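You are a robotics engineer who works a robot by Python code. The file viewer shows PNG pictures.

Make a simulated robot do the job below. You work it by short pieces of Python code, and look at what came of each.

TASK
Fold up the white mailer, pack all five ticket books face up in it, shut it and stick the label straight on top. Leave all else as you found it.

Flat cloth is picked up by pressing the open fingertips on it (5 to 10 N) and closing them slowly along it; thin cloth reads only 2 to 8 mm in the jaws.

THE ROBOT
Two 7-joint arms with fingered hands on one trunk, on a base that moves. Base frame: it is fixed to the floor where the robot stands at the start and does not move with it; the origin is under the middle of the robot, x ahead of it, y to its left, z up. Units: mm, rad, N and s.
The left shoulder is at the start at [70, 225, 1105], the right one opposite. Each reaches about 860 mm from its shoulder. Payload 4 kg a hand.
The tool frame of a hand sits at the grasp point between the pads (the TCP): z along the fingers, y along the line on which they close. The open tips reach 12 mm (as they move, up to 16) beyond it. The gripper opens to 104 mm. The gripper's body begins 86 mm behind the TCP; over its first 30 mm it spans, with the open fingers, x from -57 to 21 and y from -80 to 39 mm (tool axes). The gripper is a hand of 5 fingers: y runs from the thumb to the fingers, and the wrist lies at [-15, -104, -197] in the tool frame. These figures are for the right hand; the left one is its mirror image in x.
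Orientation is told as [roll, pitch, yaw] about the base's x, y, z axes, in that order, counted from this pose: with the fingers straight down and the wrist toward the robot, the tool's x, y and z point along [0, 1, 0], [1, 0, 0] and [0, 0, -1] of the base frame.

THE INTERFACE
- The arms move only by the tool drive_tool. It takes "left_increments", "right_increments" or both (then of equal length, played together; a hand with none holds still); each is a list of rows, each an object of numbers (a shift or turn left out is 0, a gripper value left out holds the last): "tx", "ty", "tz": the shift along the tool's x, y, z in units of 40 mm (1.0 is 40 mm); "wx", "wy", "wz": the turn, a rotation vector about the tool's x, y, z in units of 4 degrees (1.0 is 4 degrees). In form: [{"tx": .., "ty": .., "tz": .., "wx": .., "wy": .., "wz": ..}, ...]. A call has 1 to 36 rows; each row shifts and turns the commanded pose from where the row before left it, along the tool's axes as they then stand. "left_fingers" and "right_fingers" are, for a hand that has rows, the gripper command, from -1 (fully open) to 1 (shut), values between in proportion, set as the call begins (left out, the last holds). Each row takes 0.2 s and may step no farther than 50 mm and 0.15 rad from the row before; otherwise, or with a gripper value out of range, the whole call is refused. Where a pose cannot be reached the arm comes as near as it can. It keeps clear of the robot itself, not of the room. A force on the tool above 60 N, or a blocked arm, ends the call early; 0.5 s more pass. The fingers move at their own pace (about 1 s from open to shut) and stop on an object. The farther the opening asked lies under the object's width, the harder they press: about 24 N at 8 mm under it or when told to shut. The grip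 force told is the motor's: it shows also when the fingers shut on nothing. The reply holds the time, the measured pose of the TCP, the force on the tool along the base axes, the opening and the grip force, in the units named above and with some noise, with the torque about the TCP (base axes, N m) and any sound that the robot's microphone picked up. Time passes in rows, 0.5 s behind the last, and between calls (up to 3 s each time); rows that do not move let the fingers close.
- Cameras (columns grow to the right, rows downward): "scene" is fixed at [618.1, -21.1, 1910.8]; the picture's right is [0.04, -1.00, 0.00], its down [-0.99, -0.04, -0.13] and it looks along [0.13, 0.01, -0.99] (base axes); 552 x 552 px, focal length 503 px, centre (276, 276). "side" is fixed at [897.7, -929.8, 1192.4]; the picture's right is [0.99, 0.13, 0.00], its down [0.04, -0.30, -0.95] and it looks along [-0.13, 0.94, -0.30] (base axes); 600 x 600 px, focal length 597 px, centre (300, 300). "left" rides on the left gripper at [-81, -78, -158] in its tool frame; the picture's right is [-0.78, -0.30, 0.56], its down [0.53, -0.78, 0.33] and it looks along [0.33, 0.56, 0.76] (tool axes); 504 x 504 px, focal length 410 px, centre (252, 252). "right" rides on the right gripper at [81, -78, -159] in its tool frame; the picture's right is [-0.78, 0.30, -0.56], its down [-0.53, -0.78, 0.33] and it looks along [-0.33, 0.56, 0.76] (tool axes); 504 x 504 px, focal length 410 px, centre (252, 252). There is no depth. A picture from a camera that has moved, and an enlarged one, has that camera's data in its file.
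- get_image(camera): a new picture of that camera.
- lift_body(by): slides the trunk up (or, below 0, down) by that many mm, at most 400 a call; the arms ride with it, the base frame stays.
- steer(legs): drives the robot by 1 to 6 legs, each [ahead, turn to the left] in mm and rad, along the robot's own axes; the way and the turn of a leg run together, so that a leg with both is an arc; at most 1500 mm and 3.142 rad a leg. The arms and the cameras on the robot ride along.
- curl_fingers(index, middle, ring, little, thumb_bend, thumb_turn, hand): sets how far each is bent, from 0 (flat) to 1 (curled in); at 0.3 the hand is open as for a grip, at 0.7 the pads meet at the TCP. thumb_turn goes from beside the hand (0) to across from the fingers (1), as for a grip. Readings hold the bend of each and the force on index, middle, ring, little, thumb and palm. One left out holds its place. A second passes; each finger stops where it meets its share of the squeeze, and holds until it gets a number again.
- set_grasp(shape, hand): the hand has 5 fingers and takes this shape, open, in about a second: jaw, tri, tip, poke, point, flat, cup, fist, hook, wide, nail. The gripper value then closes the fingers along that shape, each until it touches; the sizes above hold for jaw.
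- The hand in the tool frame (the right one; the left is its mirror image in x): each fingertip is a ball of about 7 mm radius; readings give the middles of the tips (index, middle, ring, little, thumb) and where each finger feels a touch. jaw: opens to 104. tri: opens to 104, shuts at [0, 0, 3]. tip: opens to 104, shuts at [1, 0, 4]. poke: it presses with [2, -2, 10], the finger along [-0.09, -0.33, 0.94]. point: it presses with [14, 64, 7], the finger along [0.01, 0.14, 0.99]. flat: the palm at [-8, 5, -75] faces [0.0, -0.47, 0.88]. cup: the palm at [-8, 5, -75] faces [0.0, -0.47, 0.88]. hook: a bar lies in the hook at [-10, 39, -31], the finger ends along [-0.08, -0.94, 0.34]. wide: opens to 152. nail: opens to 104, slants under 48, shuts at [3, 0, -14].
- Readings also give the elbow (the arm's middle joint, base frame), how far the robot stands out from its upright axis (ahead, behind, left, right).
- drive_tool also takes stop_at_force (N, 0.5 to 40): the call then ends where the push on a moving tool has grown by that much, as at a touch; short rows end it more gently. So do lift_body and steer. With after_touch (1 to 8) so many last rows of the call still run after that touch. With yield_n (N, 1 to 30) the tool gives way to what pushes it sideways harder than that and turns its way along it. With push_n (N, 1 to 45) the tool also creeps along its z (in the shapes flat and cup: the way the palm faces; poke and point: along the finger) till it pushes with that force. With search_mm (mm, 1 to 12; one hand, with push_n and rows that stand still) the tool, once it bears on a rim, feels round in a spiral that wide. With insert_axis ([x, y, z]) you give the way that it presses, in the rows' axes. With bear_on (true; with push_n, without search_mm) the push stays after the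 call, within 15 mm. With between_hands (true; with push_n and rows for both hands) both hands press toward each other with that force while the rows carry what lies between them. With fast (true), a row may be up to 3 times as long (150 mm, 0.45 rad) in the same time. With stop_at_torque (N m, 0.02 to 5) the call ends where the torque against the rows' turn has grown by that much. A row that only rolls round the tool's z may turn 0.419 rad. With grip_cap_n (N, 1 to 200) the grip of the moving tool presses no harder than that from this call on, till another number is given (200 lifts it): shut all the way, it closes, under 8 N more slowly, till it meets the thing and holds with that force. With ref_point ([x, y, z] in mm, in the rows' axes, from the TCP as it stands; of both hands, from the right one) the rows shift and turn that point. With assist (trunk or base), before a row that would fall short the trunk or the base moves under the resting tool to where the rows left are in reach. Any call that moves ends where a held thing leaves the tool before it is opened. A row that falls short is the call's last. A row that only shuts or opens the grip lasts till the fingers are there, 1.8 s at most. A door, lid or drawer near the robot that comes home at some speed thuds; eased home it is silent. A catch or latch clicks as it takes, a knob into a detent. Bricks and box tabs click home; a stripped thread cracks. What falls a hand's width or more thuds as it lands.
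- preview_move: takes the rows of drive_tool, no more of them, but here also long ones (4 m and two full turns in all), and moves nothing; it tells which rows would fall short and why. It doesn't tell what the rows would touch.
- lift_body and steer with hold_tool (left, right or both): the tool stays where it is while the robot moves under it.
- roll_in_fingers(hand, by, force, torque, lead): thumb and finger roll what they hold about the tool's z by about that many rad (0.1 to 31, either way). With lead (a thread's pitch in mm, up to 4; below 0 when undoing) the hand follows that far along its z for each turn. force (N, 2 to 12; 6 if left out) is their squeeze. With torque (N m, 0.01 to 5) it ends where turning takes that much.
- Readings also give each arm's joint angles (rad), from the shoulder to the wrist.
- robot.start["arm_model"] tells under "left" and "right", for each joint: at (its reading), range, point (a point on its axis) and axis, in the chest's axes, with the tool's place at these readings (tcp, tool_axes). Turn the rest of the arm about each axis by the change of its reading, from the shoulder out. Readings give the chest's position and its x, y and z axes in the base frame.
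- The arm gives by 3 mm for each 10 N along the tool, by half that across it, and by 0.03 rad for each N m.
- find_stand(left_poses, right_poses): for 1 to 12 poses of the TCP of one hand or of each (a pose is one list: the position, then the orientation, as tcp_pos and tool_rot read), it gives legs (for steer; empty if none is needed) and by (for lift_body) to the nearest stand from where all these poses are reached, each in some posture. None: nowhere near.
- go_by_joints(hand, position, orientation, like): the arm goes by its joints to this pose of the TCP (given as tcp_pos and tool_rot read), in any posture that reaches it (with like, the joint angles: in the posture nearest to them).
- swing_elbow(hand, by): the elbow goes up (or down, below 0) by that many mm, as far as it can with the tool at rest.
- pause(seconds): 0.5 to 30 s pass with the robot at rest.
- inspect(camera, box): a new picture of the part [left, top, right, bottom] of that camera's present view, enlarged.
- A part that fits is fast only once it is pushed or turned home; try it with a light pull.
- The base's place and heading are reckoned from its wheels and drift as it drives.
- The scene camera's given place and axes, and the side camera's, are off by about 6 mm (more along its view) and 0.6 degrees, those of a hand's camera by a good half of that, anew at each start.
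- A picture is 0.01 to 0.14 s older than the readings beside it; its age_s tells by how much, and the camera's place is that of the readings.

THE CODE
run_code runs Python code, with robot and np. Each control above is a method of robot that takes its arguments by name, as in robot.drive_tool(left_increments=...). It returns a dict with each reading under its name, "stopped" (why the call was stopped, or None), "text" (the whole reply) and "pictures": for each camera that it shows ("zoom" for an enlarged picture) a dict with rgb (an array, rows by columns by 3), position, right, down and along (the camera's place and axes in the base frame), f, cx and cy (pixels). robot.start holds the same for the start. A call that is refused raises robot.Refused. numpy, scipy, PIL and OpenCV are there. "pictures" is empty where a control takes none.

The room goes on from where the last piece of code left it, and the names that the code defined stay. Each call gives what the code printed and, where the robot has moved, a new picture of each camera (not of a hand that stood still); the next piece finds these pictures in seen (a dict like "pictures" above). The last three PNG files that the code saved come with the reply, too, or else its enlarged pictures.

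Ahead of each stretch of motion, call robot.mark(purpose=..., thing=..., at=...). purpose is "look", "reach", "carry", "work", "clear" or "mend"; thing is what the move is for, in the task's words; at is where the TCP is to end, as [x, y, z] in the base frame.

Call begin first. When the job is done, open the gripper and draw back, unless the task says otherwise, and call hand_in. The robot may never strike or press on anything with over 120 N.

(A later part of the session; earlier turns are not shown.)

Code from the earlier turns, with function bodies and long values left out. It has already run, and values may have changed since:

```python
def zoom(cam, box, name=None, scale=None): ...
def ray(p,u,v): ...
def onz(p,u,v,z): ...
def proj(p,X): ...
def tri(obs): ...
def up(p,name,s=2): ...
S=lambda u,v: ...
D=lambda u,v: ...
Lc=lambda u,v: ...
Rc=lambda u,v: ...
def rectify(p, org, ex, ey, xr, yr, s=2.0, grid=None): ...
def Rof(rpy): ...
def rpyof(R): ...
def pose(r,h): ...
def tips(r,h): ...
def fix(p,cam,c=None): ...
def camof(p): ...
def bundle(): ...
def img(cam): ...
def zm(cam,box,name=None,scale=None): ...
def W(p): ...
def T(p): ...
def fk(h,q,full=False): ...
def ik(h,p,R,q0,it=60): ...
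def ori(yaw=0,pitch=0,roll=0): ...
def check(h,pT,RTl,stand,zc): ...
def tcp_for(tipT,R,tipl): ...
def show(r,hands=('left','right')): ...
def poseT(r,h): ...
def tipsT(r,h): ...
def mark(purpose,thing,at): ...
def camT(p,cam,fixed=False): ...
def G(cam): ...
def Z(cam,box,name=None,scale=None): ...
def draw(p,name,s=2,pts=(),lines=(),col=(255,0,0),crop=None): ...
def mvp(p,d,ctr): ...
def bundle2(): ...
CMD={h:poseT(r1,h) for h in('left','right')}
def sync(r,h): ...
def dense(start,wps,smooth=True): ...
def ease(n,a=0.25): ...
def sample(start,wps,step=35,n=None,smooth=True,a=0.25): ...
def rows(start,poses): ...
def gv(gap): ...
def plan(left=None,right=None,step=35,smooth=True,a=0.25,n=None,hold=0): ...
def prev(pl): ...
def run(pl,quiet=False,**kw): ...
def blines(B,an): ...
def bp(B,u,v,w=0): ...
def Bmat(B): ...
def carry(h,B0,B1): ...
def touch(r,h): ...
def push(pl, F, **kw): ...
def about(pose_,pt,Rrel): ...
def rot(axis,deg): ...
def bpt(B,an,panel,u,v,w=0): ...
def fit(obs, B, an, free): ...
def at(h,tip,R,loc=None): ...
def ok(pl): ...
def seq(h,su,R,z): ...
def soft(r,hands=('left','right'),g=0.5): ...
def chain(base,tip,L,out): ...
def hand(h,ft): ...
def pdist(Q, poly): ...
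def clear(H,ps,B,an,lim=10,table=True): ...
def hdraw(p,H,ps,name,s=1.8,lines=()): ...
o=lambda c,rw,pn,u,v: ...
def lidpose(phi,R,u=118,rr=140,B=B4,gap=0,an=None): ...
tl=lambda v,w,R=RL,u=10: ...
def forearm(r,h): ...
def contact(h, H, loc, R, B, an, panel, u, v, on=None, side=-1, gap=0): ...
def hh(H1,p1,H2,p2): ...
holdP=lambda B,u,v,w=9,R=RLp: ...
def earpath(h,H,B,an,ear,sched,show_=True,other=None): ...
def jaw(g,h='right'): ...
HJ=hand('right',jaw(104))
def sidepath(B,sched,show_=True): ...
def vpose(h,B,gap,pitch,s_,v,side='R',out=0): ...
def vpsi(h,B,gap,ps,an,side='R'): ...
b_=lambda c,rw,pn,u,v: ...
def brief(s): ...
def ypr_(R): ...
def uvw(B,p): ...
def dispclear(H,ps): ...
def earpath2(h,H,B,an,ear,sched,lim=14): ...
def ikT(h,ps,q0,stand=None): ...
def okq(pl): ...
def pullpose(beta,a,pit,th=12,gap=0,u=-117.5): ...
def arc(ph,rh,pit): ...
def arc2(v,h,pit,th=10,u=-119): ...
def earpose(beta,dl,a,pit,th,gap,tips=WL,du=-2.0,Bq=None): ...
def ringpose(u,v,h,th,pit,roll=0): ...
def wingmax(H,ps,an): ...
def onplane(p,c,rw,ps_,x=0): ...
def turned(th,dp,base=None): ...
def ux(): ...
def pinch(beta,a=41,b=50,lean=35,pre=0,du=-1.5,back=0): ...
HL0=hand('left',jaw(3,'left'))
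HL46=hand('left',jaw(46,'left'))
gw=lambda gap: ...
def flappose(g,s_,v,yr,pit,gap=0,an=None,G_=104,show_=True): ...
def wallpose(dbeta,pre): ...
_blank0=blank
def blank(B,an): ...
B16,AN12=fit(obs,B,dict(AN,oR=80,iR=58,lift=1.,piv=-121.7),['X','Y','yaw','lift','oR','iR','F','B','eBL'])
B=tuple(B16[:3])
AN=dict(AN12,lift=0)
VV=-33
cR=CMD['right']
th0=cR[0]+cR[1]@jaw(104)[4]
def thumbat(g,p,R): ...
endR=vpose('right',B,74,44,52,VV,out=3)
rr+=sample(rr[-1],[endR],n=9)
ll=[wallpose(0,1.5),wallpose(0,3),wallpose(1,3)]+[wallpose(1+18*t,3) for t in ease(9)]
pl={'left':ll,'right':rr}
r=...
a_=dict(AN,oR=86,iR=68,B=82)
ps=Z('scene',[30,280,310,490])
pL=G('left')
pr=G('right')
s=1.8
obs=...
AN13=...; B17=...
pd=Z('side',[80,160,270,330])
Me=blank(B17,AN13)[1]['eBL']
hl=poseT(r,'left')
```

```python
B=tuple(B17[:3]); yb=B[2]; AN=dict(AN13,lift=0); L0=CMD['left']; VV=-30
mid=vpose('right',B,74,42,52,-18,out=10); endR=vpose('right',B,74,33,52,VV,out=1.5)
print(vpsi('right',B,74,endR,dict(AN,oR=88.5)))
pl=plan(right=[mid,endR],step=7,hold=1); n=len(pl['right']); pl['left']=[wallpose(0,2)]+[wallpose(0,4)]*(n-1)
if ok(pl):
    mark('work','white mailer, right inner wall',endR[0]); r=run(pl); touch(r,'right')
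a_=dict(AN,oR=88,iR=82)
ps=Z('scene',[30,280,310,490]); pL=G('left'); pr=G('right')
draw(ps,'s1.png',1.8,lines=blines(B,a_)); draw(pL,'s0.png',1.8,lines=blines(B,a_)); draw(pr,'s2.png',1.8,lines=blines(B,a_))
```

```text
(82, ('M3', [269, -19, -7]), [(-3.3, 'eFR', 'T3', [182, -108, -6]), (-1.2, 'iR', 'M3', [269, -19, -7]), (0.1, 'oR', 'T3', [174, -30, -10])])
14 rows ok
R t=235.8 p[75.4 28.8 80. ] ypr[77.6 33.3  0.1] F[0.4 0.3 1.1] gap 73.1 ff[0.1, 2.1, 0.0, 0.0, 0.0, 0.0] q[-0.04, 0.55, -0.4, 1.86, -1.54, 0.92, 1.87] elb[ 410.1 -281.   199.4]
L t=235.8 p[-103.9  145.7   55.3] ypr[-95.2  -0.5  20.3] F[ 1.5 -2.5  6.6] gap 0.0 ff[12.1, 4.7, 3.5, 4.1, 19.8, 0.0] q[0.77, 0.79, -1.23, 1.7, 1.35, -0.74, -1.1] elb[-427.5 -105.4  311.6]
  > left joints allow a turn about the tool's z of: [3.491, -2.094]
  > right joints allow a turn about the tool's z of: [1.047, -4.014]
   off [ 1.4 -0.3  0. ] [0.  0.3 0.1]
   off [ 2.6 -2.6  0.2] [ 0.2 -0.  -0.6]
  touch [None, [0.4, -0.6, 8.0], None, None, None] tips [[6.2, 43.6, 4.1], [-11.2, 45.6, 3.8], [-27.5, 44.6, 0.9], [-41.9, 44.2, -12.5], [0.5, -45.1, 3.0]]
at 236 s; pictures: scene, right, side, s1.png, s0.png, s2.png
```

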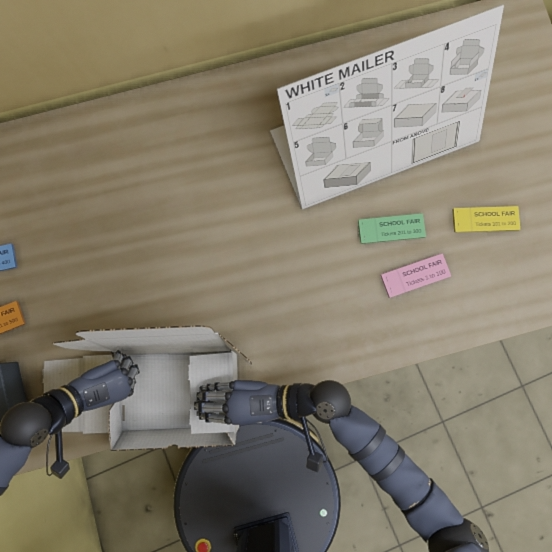

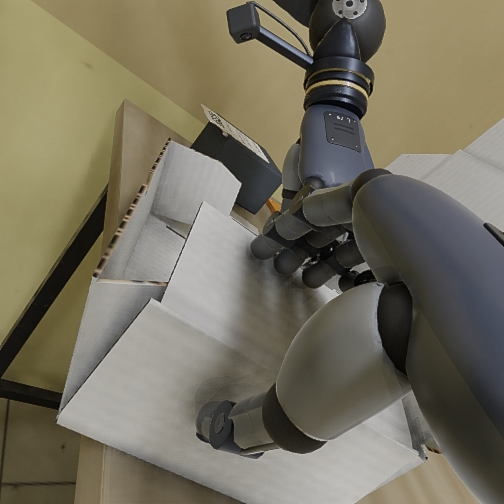

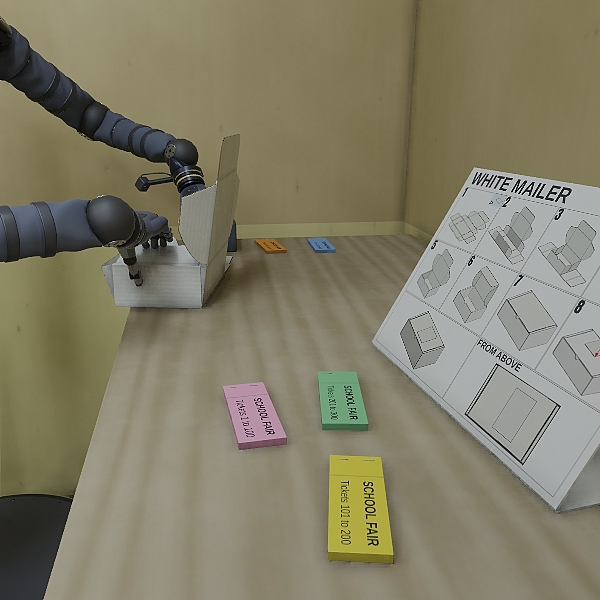

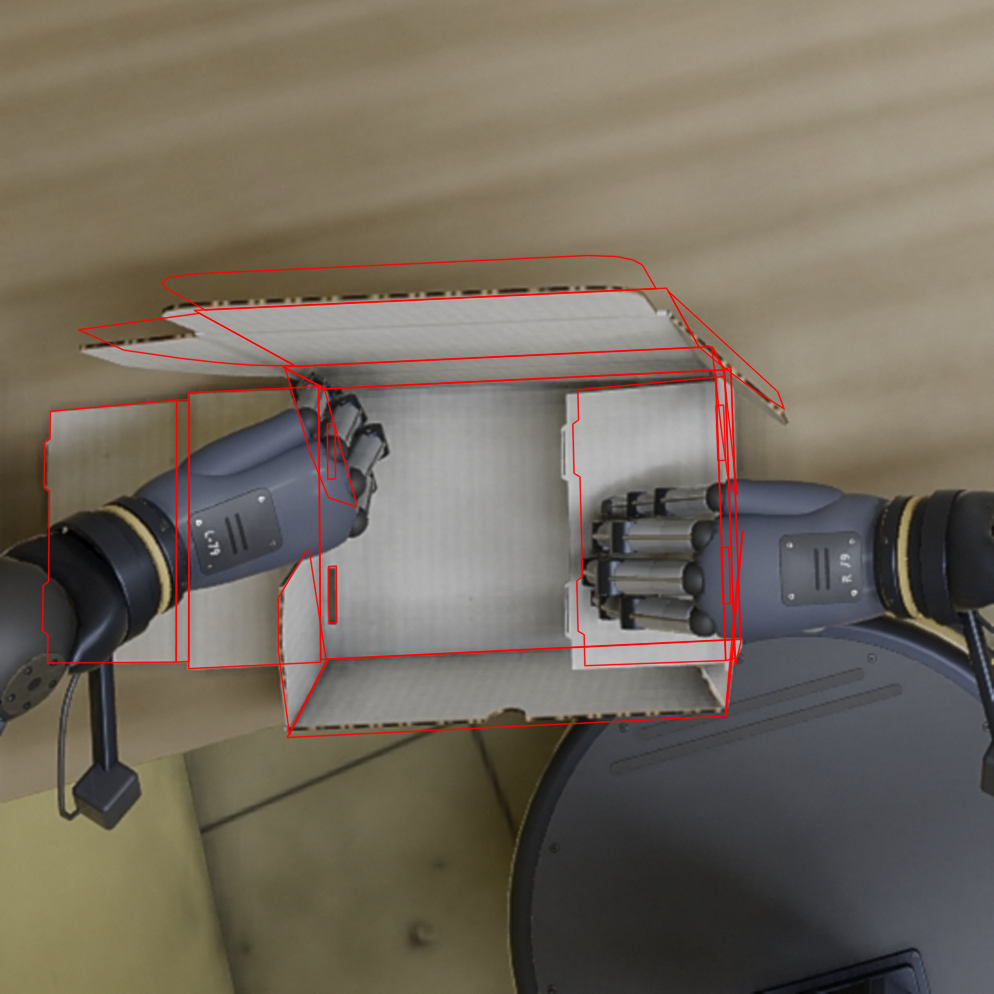

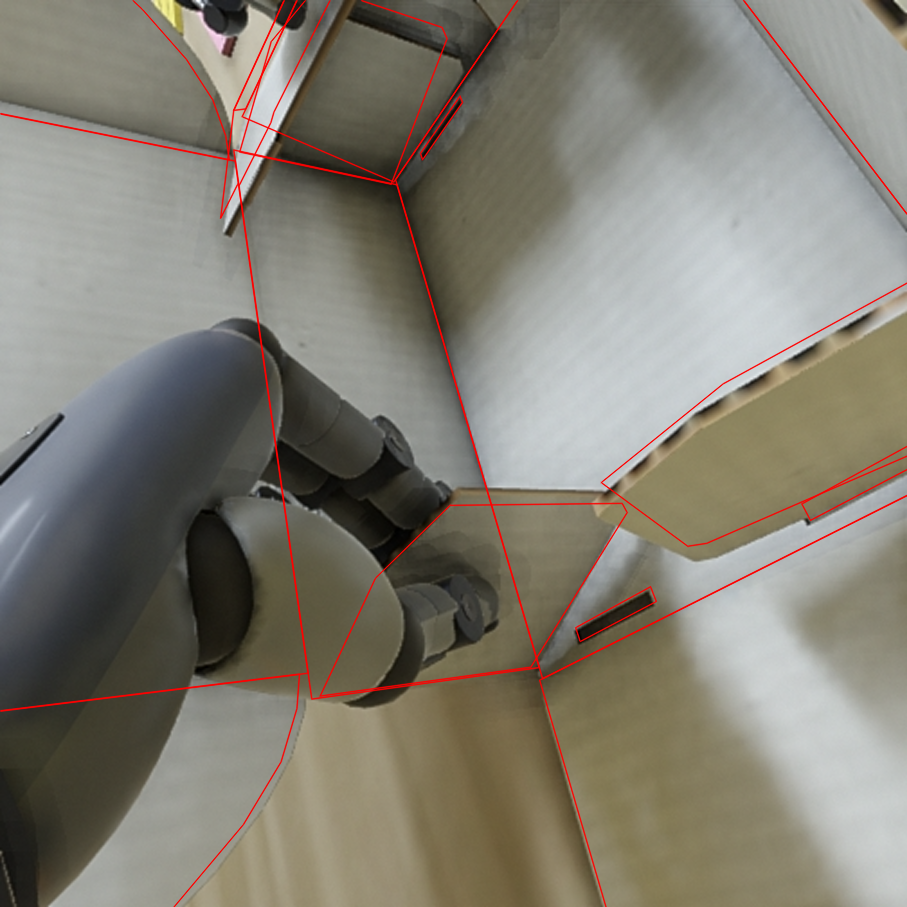

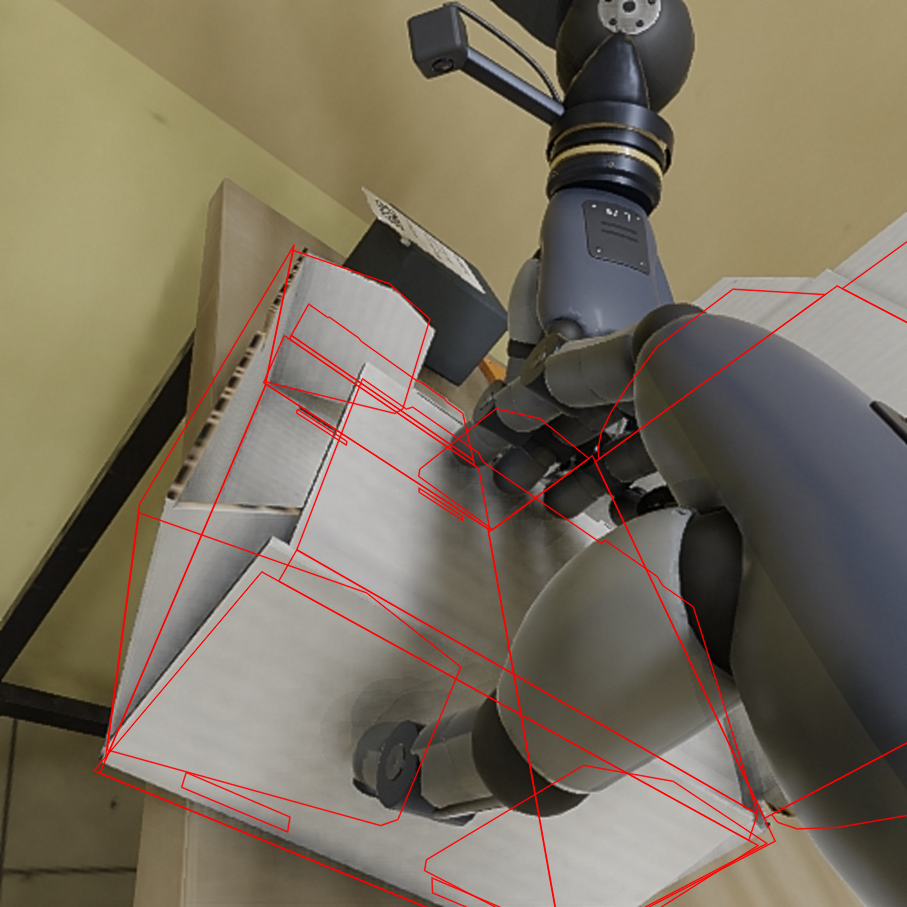

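```python
pz=Z('right',[40,230,220,450]); ps2=Z('scene',[170,335,260,460]); pd=Z('side',[90,220,230,320])
s=1.8
obs=[(ps,51/s,411/s,'iL',-279.6,72,0),(ps,189/s,394/s,'oL',-198,79,0),(ps,189/s,668/s,'oL',-198,-79,0),(ps,727/s,708/s,'F',118,-154.5,0),(ps,288/s,732/s,'F',-118,-154.5,0),(ps,567/s,394/s,'iR',279.6,72,0),(ps,573/s,669/s,'iR',279.6,-72,0),
 (ps,332/s,567/s,'bot',-114.5,-25,0),(ps,332/s,622/s,'bot',-114.5,-57,0),(ps,81/s,349/s,'wL',-178,275,0),(ps,667/s,312/s,'lid',110.7,305.8,0),
 (pL,578/s,636/s,'bot',-114.5,57,0),(pL,652/s,595/s,'bot',-114.5,25,0),(pL,598/s,508/s,'eFL',-191,-137,0),(pL,228/s,234/s,'iR',279.6,72,0),(pL,461/s,62/s,'eBR',189,82,0),(pL,423/s,157/s,'bot',114.5,57,0),(pL,460/s,99/s,'bot',114.5,25,0),
 (pr,103/s,760/s,'bot',121.7,-79,0),(pr,273/s,541/s,'oR',198,-79,0),(pr,364/s,364/s,'iR',279.6,-72,0),(pr,170/s,500/s,'F',118,-154.5,0),(pr,304/s,250/s,'F',-118,-154.5,0),(pr,298/s,512/s,'eFR',150,-150.5,0),(pr,766/s,825/s,'oR',198,79,0)]
B18,AN14=fit(obs,B,dict(AN,oR=91,iR=82,B=83,eFR=115,lift=0.3,piv=-121.7),['X','Y','yaw','lift','oR','iR','F','B','eFR','eBR'])
draw(pz,'s0.png',1.8,lines=blines(B18,AN14)); draw(ps2,'s1.png',1.5,lines=blines(B18,AN14)); draw(pd,'s2.png',1.5,lines=blines(B18,AN14))
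```

```text
fit {'X': -14.2, 'Y': 79.0, 'yaw': -12.5, 'lift': 0.2, 'oR': 92.2, 'iR': 78.8, 'F': 72.0, 'B': 82.2, 'eFR': 123.1, 'eBR': 99.0} res mm [0.2 0.9 0.4 1.5 2.2 2.  1.5 0.5 0.5 2.9 1.1 0.3 0.5 1.5 1.6 0.1 1.6 0.4 3.  2.4 2.6 1.3 1.  1.4 4.9]
at 236 s; pictures: s0.png, s1.png, s2.png
```

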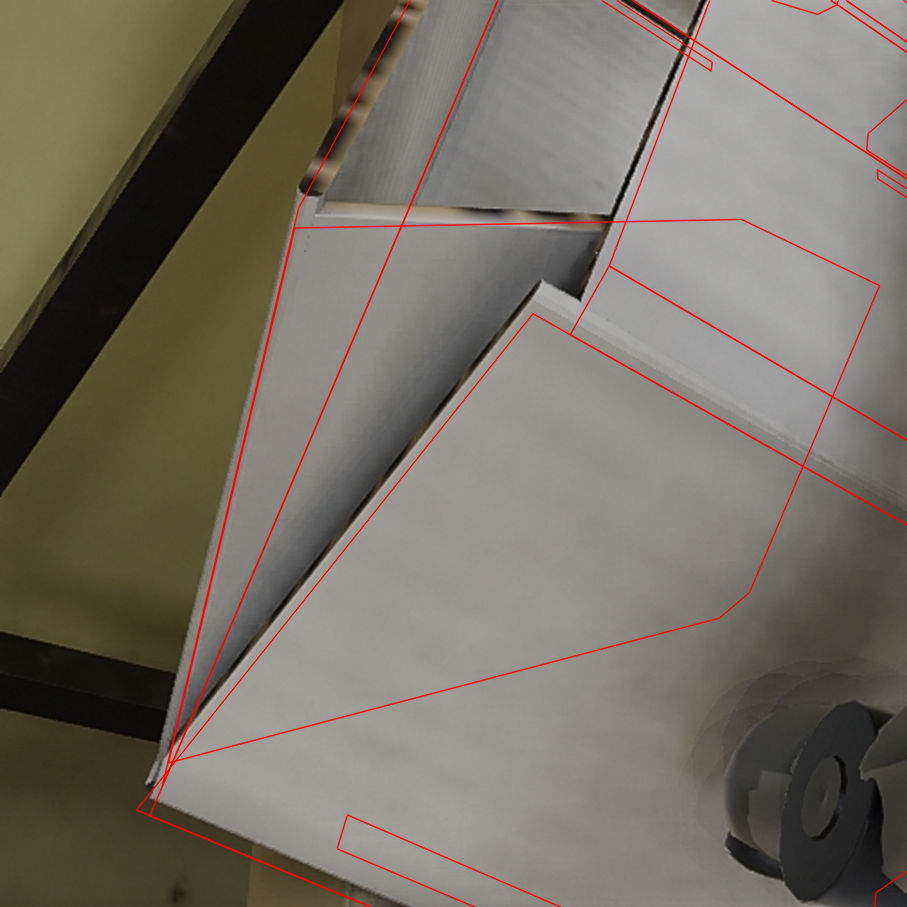

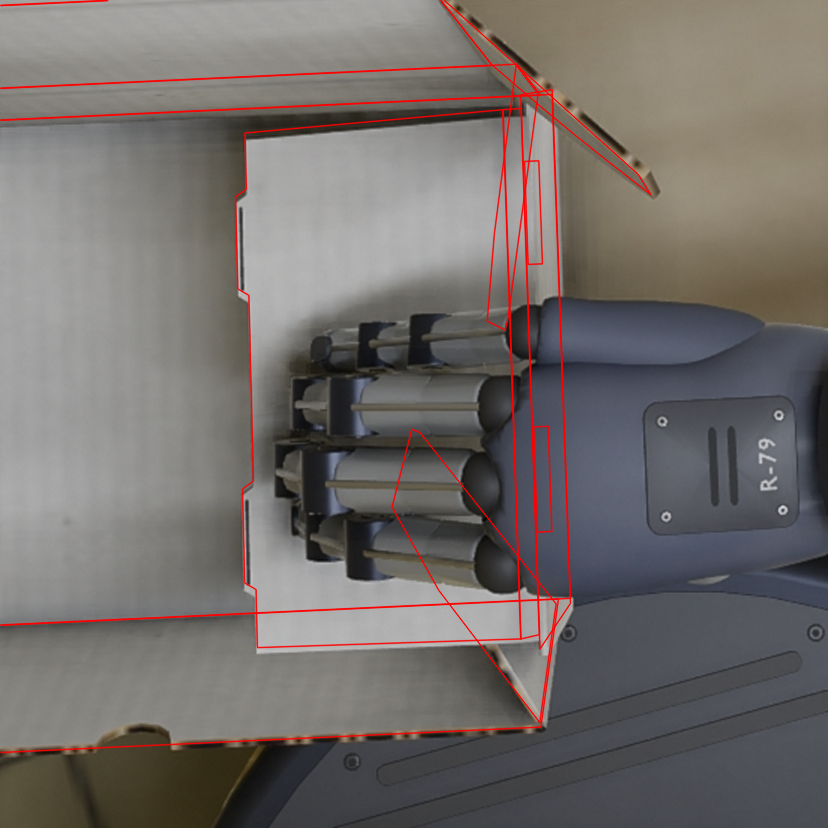

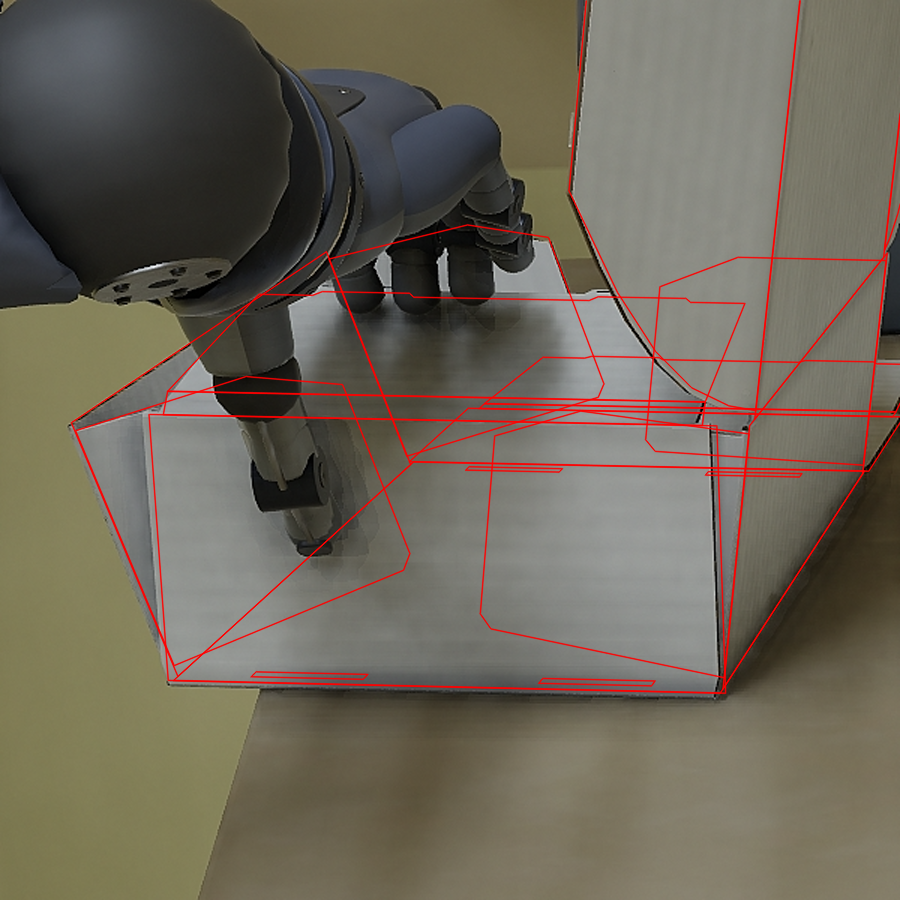

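```python
B=tuple(B18[:3]); yb=B[2]; AN=dict(AN14,lift=0,eFL=89)
def fpinch(F,a=54,b=46,lean=-6,du=-1.0):
    an=dict(AN,F=F,eFL=90); R=rot(ux(),lean+(90-F))@ori(B[2]-90,0)
    p=bpt(B,an,'eFL',-(117.5+a),-(77.5+b))+ux()*du
    return (p-R[:,2]*3,R)
Pf=fpinch(72); hl=poseT(r,'left'); print(uvw(B,hl[0]),uvw(B,Pf[0]))
a_=dict(AN,B=77,eBL=98)
cR=CMD['right']; rp=(cR[0]+[0,0,-1.5],cR[1])
mid=(bp(B,-113,14,66),rot(ux(),17)@ori(B[2]-87,0))
path=sample(hl,[mid,Pf],16)
for p_ in path: print(np.round(uvw(B,p_[0])),clear(HL46,p_,B,a_,12),dispclear(HL46,p_)[0])
print(clear(HL0,fpinch(90),B,dict(AN,F=90,B=90,eBL=97),10))
print(okq({'left':[hl]+path+sample(Pf,[fpinch(81),fpinch(91)],12)}))
```

```text
[-102.1   45.6   55.3] [-118.5  -41.    64.9]
[-105.   39.   59.] [(10.4, 'lid', 'L3', [-76, 158, 18]), (10.8, 'B', 'L3', [-76, 158, 18])] 129
[-110.   25.   64.] [] 127
[-114.   12.   66.] [] 125
[-116.   -3.   66.] [] 127
[-118.  -17.   66.] [] 129
[-119.  -33.   65.] [] 126
[-119.  -41.   65.] [] 125
[(-7.0, 'eBL', 'R3', [-192, 124, -1]), (0.1, 'eFL', 'T3', [-172, -123, -10])]
(True, 'every row is in reach')
at 236 s; pictures: scene, side
```

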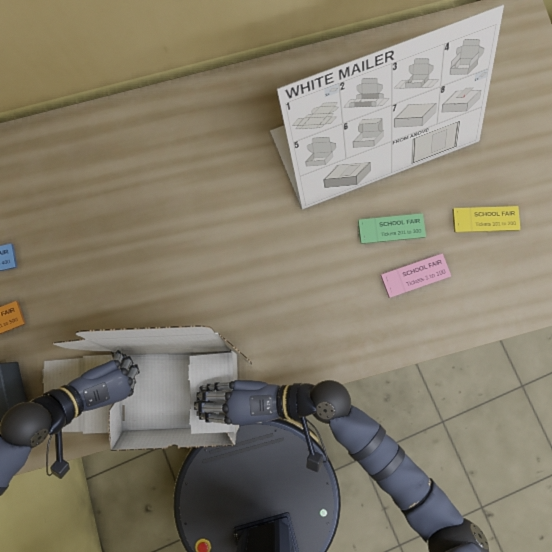

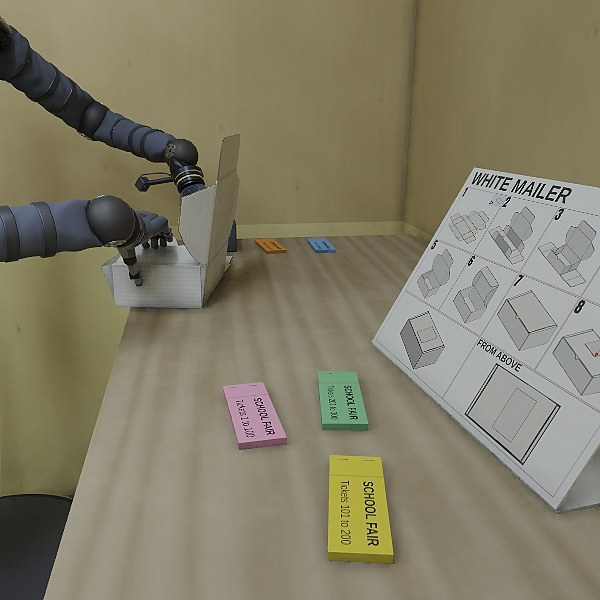

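```python
fp=lambda F:fpinch(F,47,46,14)
Pf=fp(72); print(clear(HL0,fp(90),B,dict(AN,F=90,B=90,eBL=97),10),clear(HL46,Pf,B,a_,14))
mid=(bp(B,-113,10,66),rot(ux(),25)@ori(B[2]-87,0))
CMD['left']=(hl[0]+[0,0,-1],hl[1]) if False else CMD['left']
path=[hl,hl]+sample(hl,[mid,Pf],18)
pl={'left':path,'right':[rp]*len(path)}
if ok(pl):
    mark('reach','white mailer, front-left ear',Pf[0]); r=run(pl,left_fingers=gw(46)); touch(r,'right')
a_=dict(AN,B=78,eBL=97)
ps=Z('scene',[30,280,310,490]); pL=G('left'); pr=G('right')
draw(ps,'s1.png',1.8,lines=blines(B,a_)); draw(pL,'s0.png',1.8,lines=blines(B,a_)); draw(pr,'s2.png',1.8,lines=blines(B,a_))
```

```text
[(0.2, 'eFL', 'T3', [-165, -123, -10]), (1.6, 'eBL', 'R3', [-200, 133, -2])] []
9 rows ok
L t=238.7 p[-139.9   57.1   59.6] ypr[-102.9    0.3   31.5] F[ 0.2  0.3 -0.7] gap 44.1 ff[0.0, 0.0, 0.0, 0.0, 0.0, 0.0] q[0.55, 1.08, -1.23, 2.01, 1.29, -0.48, -1.3] elb[-490.1 -185.5  339.7]
R t=238.7 p[74.1 28.8 79.7] ypr[77.6 33.5  0.2] F[ 0.7 -0.7  3.4] gap 73.1 ff[0.0, 3.4, 0.0, 0.0, 0.1, 0.0] q[-0.04, 0.55, -0.4, 1.86, -1.53, 0.92, 1.87] elb[ 407.5 -282.   197.5]
  > left joints allow a turn about the tool's z of: [3.665, -1.745]
  > right joints allow a turn about the tool's z of: [1.047, -4.014]
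   off [ 0.5 -0.3 -2.7] [-0.6 -0.2 -0.4]
   off [ 0.  -0.3  1.2] [-0.   0.5  0.2]
  touch [None, [-0.9, 0.6, 8.9], None, None, None] tips [[6.2, 43.6, 4.1], [-10.8, 44.5, 3.5], [-27.5, 44.6, 0.9], [-41.9, 44.2, -12.5], [0.5, -45.1, 3.0]]
at 239 s; pictures: scene, left, side, s1.png, s0.png, s2.png
```

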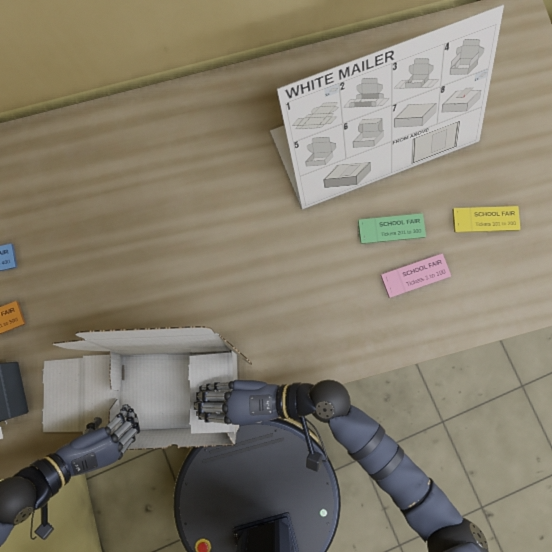

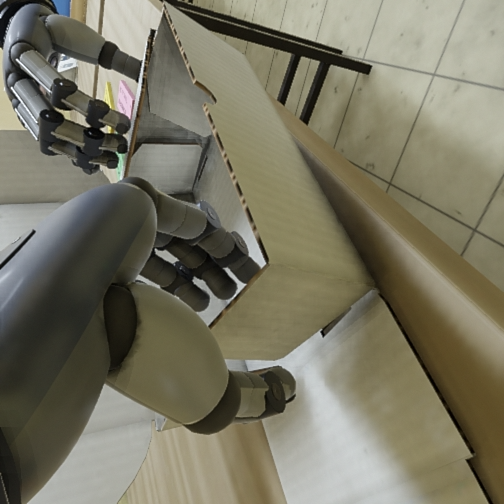

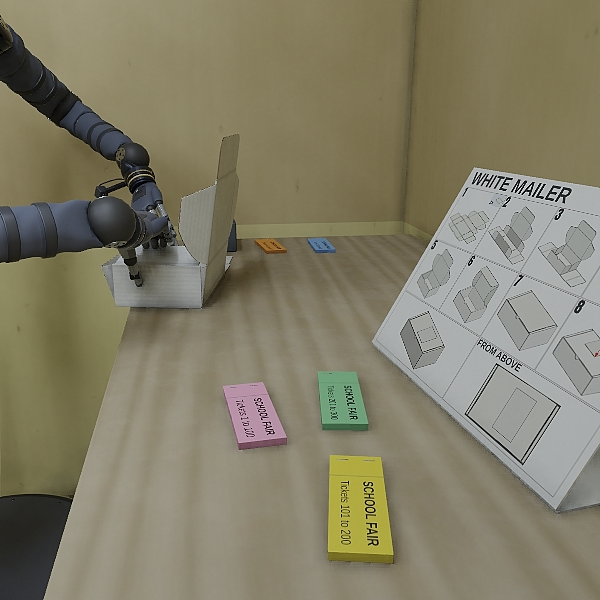

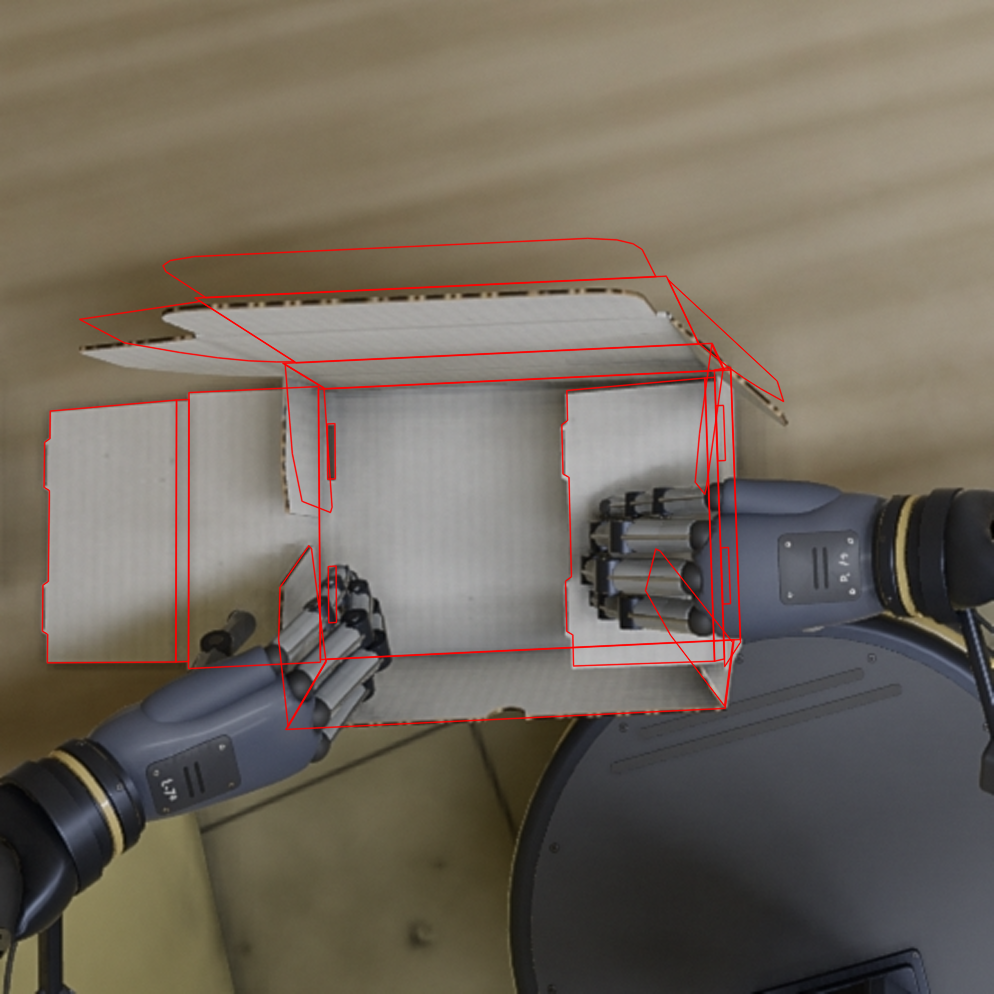

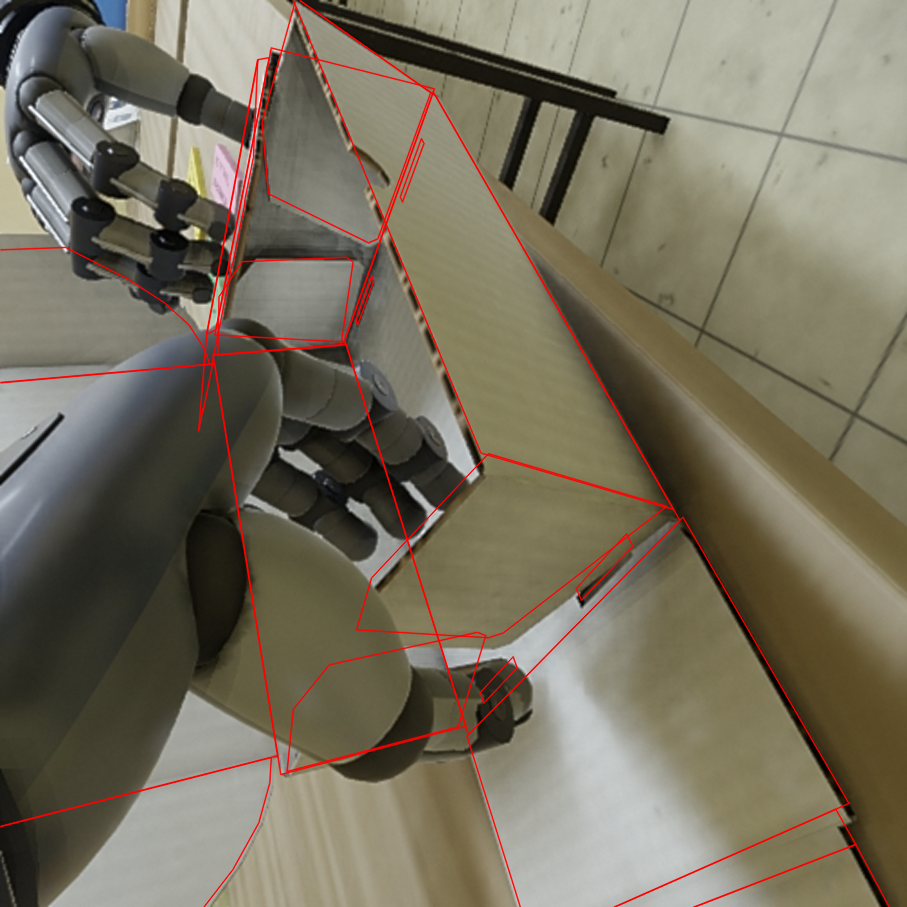

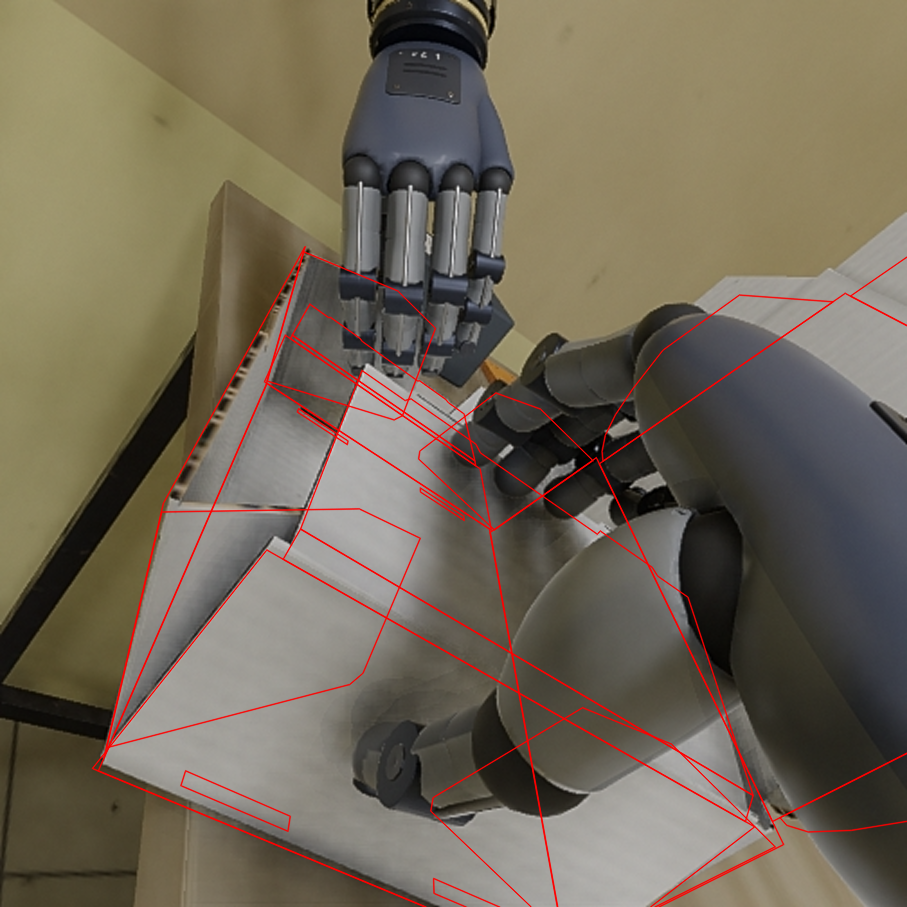

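```python
AN=dict(AN,B=83,eBL=90)
soft(r,['left'],0.5)
r=run({'left':[CMD['left']]*3},left_fingers=1.0,grip_cap_n=9); touch(r,'left')
L0=CMD['left']
def fwall(dF,pre):
    hg=bp(B,-119,-77.5,1.5); d=hg-L0[0]; d-=ux()*(d@ux()); d/=np.linalg.norm(d)
    return about((L0[0]+d*pre,L0[1]),hg,rot(ux(),-dF))
ll=[fwall(0.5,1.5)]+[fwall(0.5+15.5*t,2.5) for t in ease(8)]; ll+=[ll[-1]]
if r['left_finger forces'][4]>3 and ok({'left':ll}):
    mark('work','white mailer, front wall',ll[-1][0]); r=run({'left':ll}); show(r,['right'])
a_=dict(AN,F=88,eFR=100)
ps=Z('scene',[30,280,310,490]); pL=G('left'); pr=G('right')
draw(ps,'s1.png',1.8,lines=blines(B,a_)); draw(pL,'s0.png',1.8,lines=blines(B,a_)); draw(pr,'s2.png',1.8,lines=blines(B,a_))
```

```text
L t=241.9 p[-139.5   56.6   59.4] ypr[-102.9    0.3   31.5] F[-0.3 -0.4  0.3] gap 0.0 ff[3.4, 2.9, 1.8, 0.0, 9.6, 0.1] q[0.55, 1.08, -1.23, 2.01, 1.28, -0.48, -1.29] elb[-490.1 -185.5  339.7]
  > left joints allow a turn about the tool's z of: [3.665, -1.745]
   off [ 0.6 -0.6 -1.6] [-0.3 -0.1 -0.2]
  touch [[-0.4, -6.0, -0.2], [-0.5, -5.5, -0.9], [-0.7, -4.9, 0.7], None, [0.7, 6.4, 0.4]] tips [[-6.0, 7.2, 4.1], [11.8, 6.3, 4.8], [28.3, 5.1, -0.6], [43.6, 3.4, -11.6], [0.0, -7.9, 2.5]]
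10 rows ok
L t=244.1 p[-136.2   70.7   48.7] ypr[-103.2   -0.1   15.4] F[-0.6  1.   1.4] gap 0.0 ff[3.7, 2.9, 2.1, 0.0, 9.9, 0.0] q[0.69, 0.95, -1.23, 1.84, 1.5, -0.79, -1.28] elb[-463.5 -140.   331.6]
  > left joints allow a turn about the tool's z of: [3.491, -2.443]
   off [ 1.   0.2 -0.1] [-0.3  0.4 -0.5]
R t=244.1 p[73.6 29.3 78.7] ypr[77.6 33.2  0.2] F[ 0.  -0.5  0.3] gap 73.0 ff[0.1, 0.8, 0.1, 0.0, 0.3, 0.0] q[-0.04, 0.55, -0.4, 1.86, -1.54, 0.92, 1.87] elb[ 407.5 -282.   197.5]
  > left joints allow a turn about the tool's z of: [3.491, -2.443]
at 244 s; pictures: scene, left, side, s1.png, s0.png, s2.png
```

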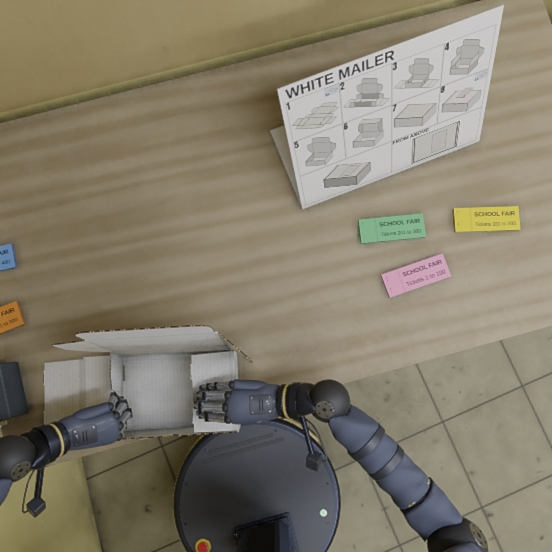

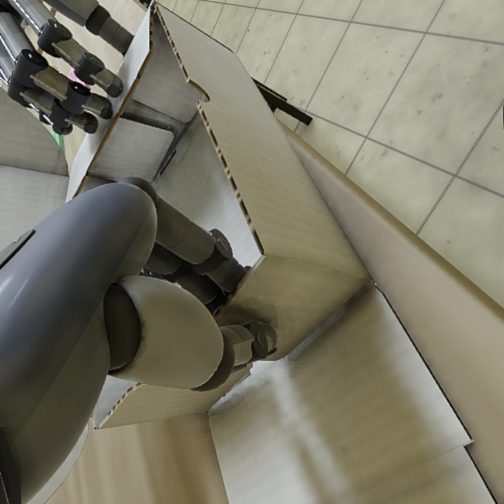

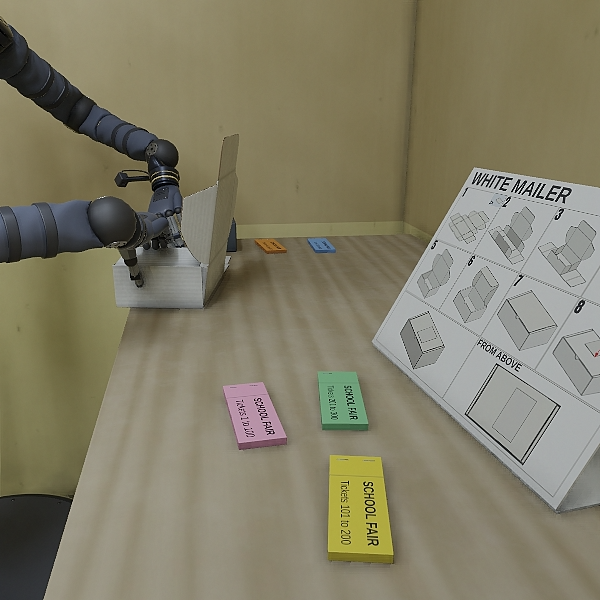

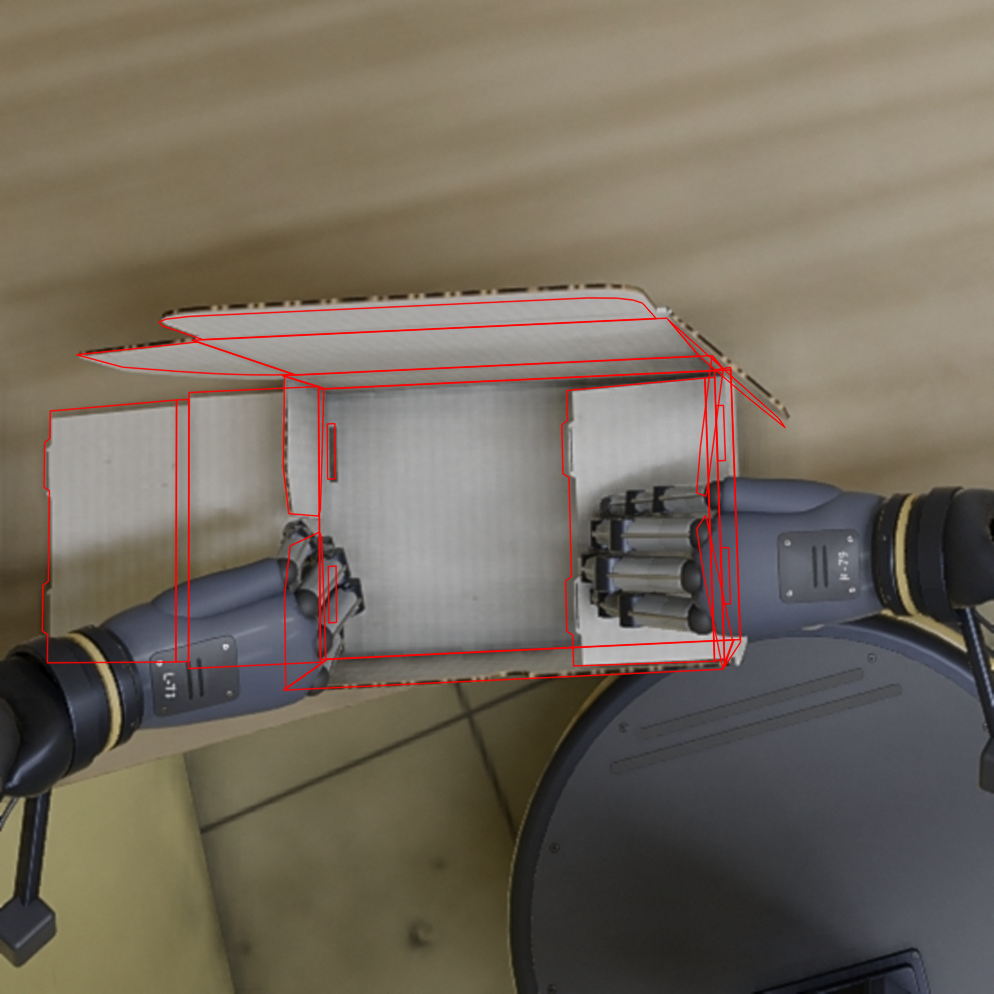

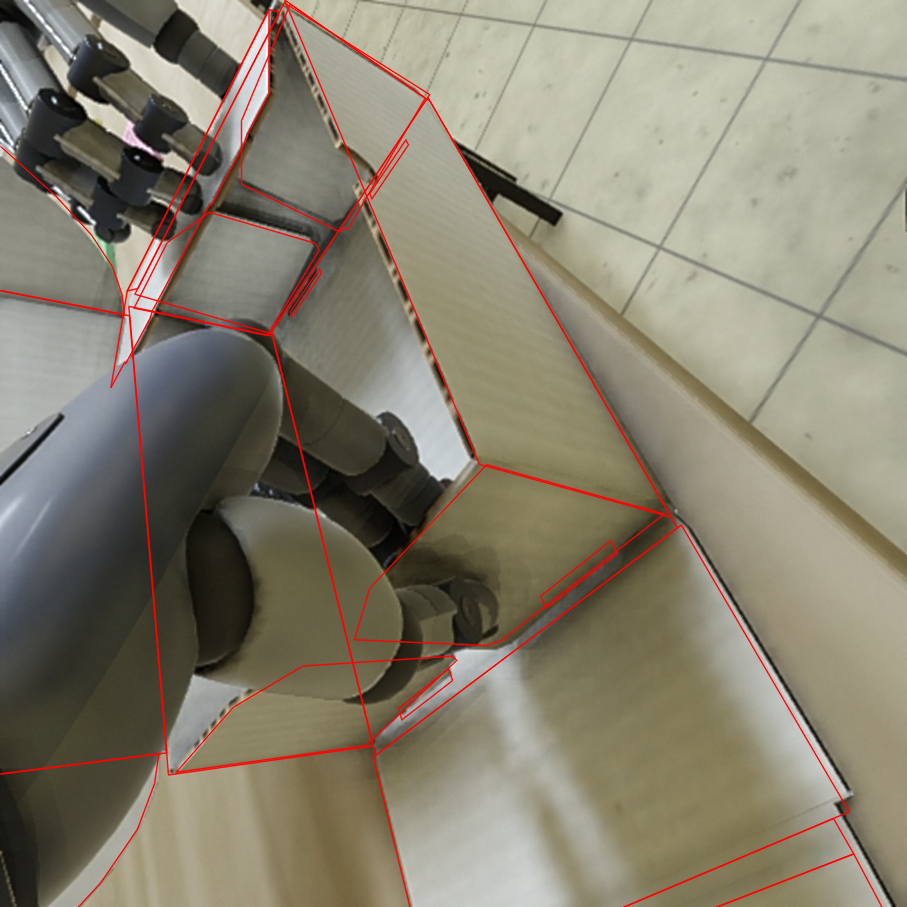

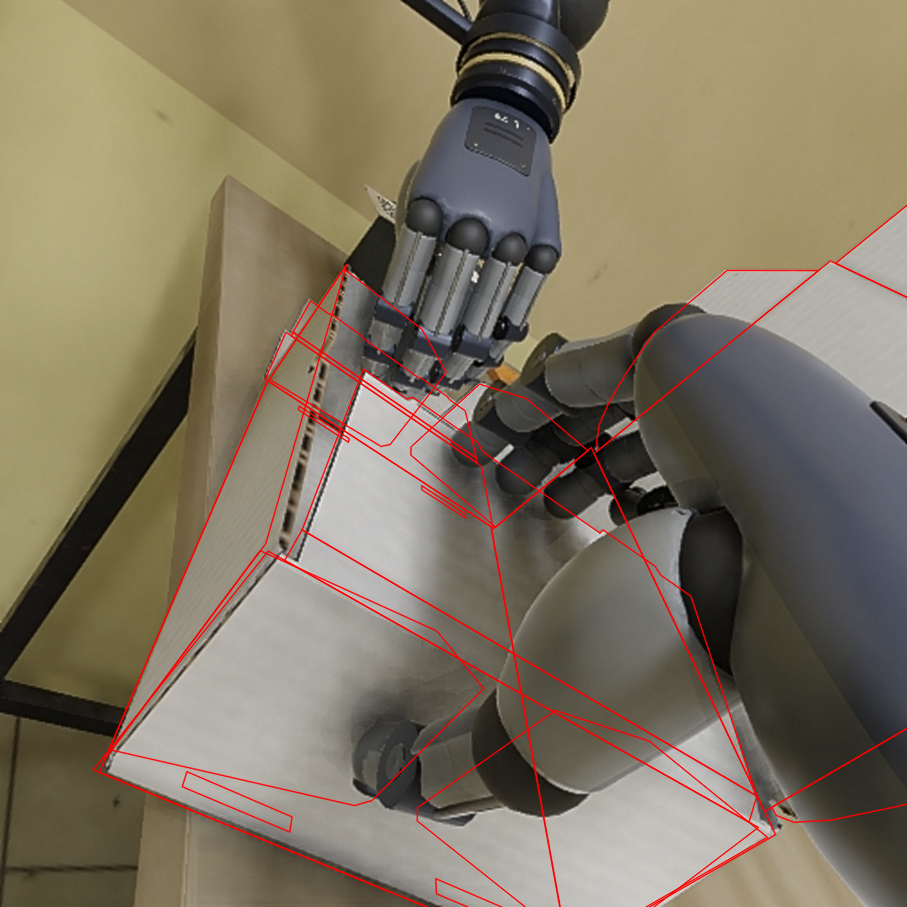

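```python
VV=-30
def vstep(g0,g1,tgt,nrest,**kw):
    cR=CMD['right']; th0=cR[0]+cR[1]@jaw(g0)[4]; k=max(1,int(round(abs(g0-g1)/17)))
    rr=[thumbat(g0+(g1-g0)*(i+1)/k,th0,cR[1]) for i in range(k)] if g0!=g1 else []
    rr+=sample(rr[-1] if rr else cR,tgt,n=nrest)
    pl={'right':rr}
    if ok(pl):
        r=run(pl,right_fingers=gv(g1),**kw); touch(r,'right'); show(r,['left']); return r
mark('work','white mailer, right inner wall',vpose('right',B,56,-3,48,VV)[0])
r=vstep(74,56,[vpose('right',B,56,15,50,VV,out=1),vpose('right',B,56,-3,48,VV,out=0.5)],9)
a_=dict(AN,F=89,eFR=92,eBR=92,B=86,oR=90,iR=130)
ps=Z('scene',[30,280,310,490]); pL=G('left'); pr=G('right')
draw(ps,'s1.png',1.8,lines=blines(B,a_)); draw(pL,'s0.png',1.8,lines=blines(B,a_)); draw(pr,'s2.png',1.8,lines=blines(B,a_))
```

```text
10 rows ok
R t=246.6 p[73.6 30.  52.6] ypr[77.2 -3.  -0.3] F[-0.5  0.4  3.3] gap 40.3 ff[0.6, 0.0, 2.2, 0.0, 1.4, 0.0] q[0.26, 0.48, -0.71, 1.96, -2.3, 1.29, 2.59] elb[ 384.  -197.7  199.2]
  > right joints allow a turn about the tool's z of: [0.524, -5.236]
   off [0.9 1.  2.1] [ 0.3 -0.  -0.2]
  touch [[-0.1, -4.7, 5.1], None, [-2.6, -1.1, 8.5], None, [-0.2, 6.1, -0.9]] tips [[5.8, 24.3, 3.5], [-10.7, 26.8, 4.0], [-28.0, 21.0, -0.1], [-41.9, 23.8, -11.4], [-0.1, -30.5, 3.9]]
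L t=246.6 p[-136.4   70.9   48.6] ypr[-103.3   -0.1   15.5] F[-2.9  0.6  1.2] gap 0.0 ff[1.5, 2.9, 3.2, 0.1, 9.7, 0.0] q[0.69, 0.95, -1.23, 1.84, 1.5, -0.79, -1.28] elb[-463.5 -140.   331.6]
  > right joints allow a turn about the tool's z of: [0.524, -5.236]
at 247 s; pictures: scene, right, side, s1.png, s0.png, s2.png
```

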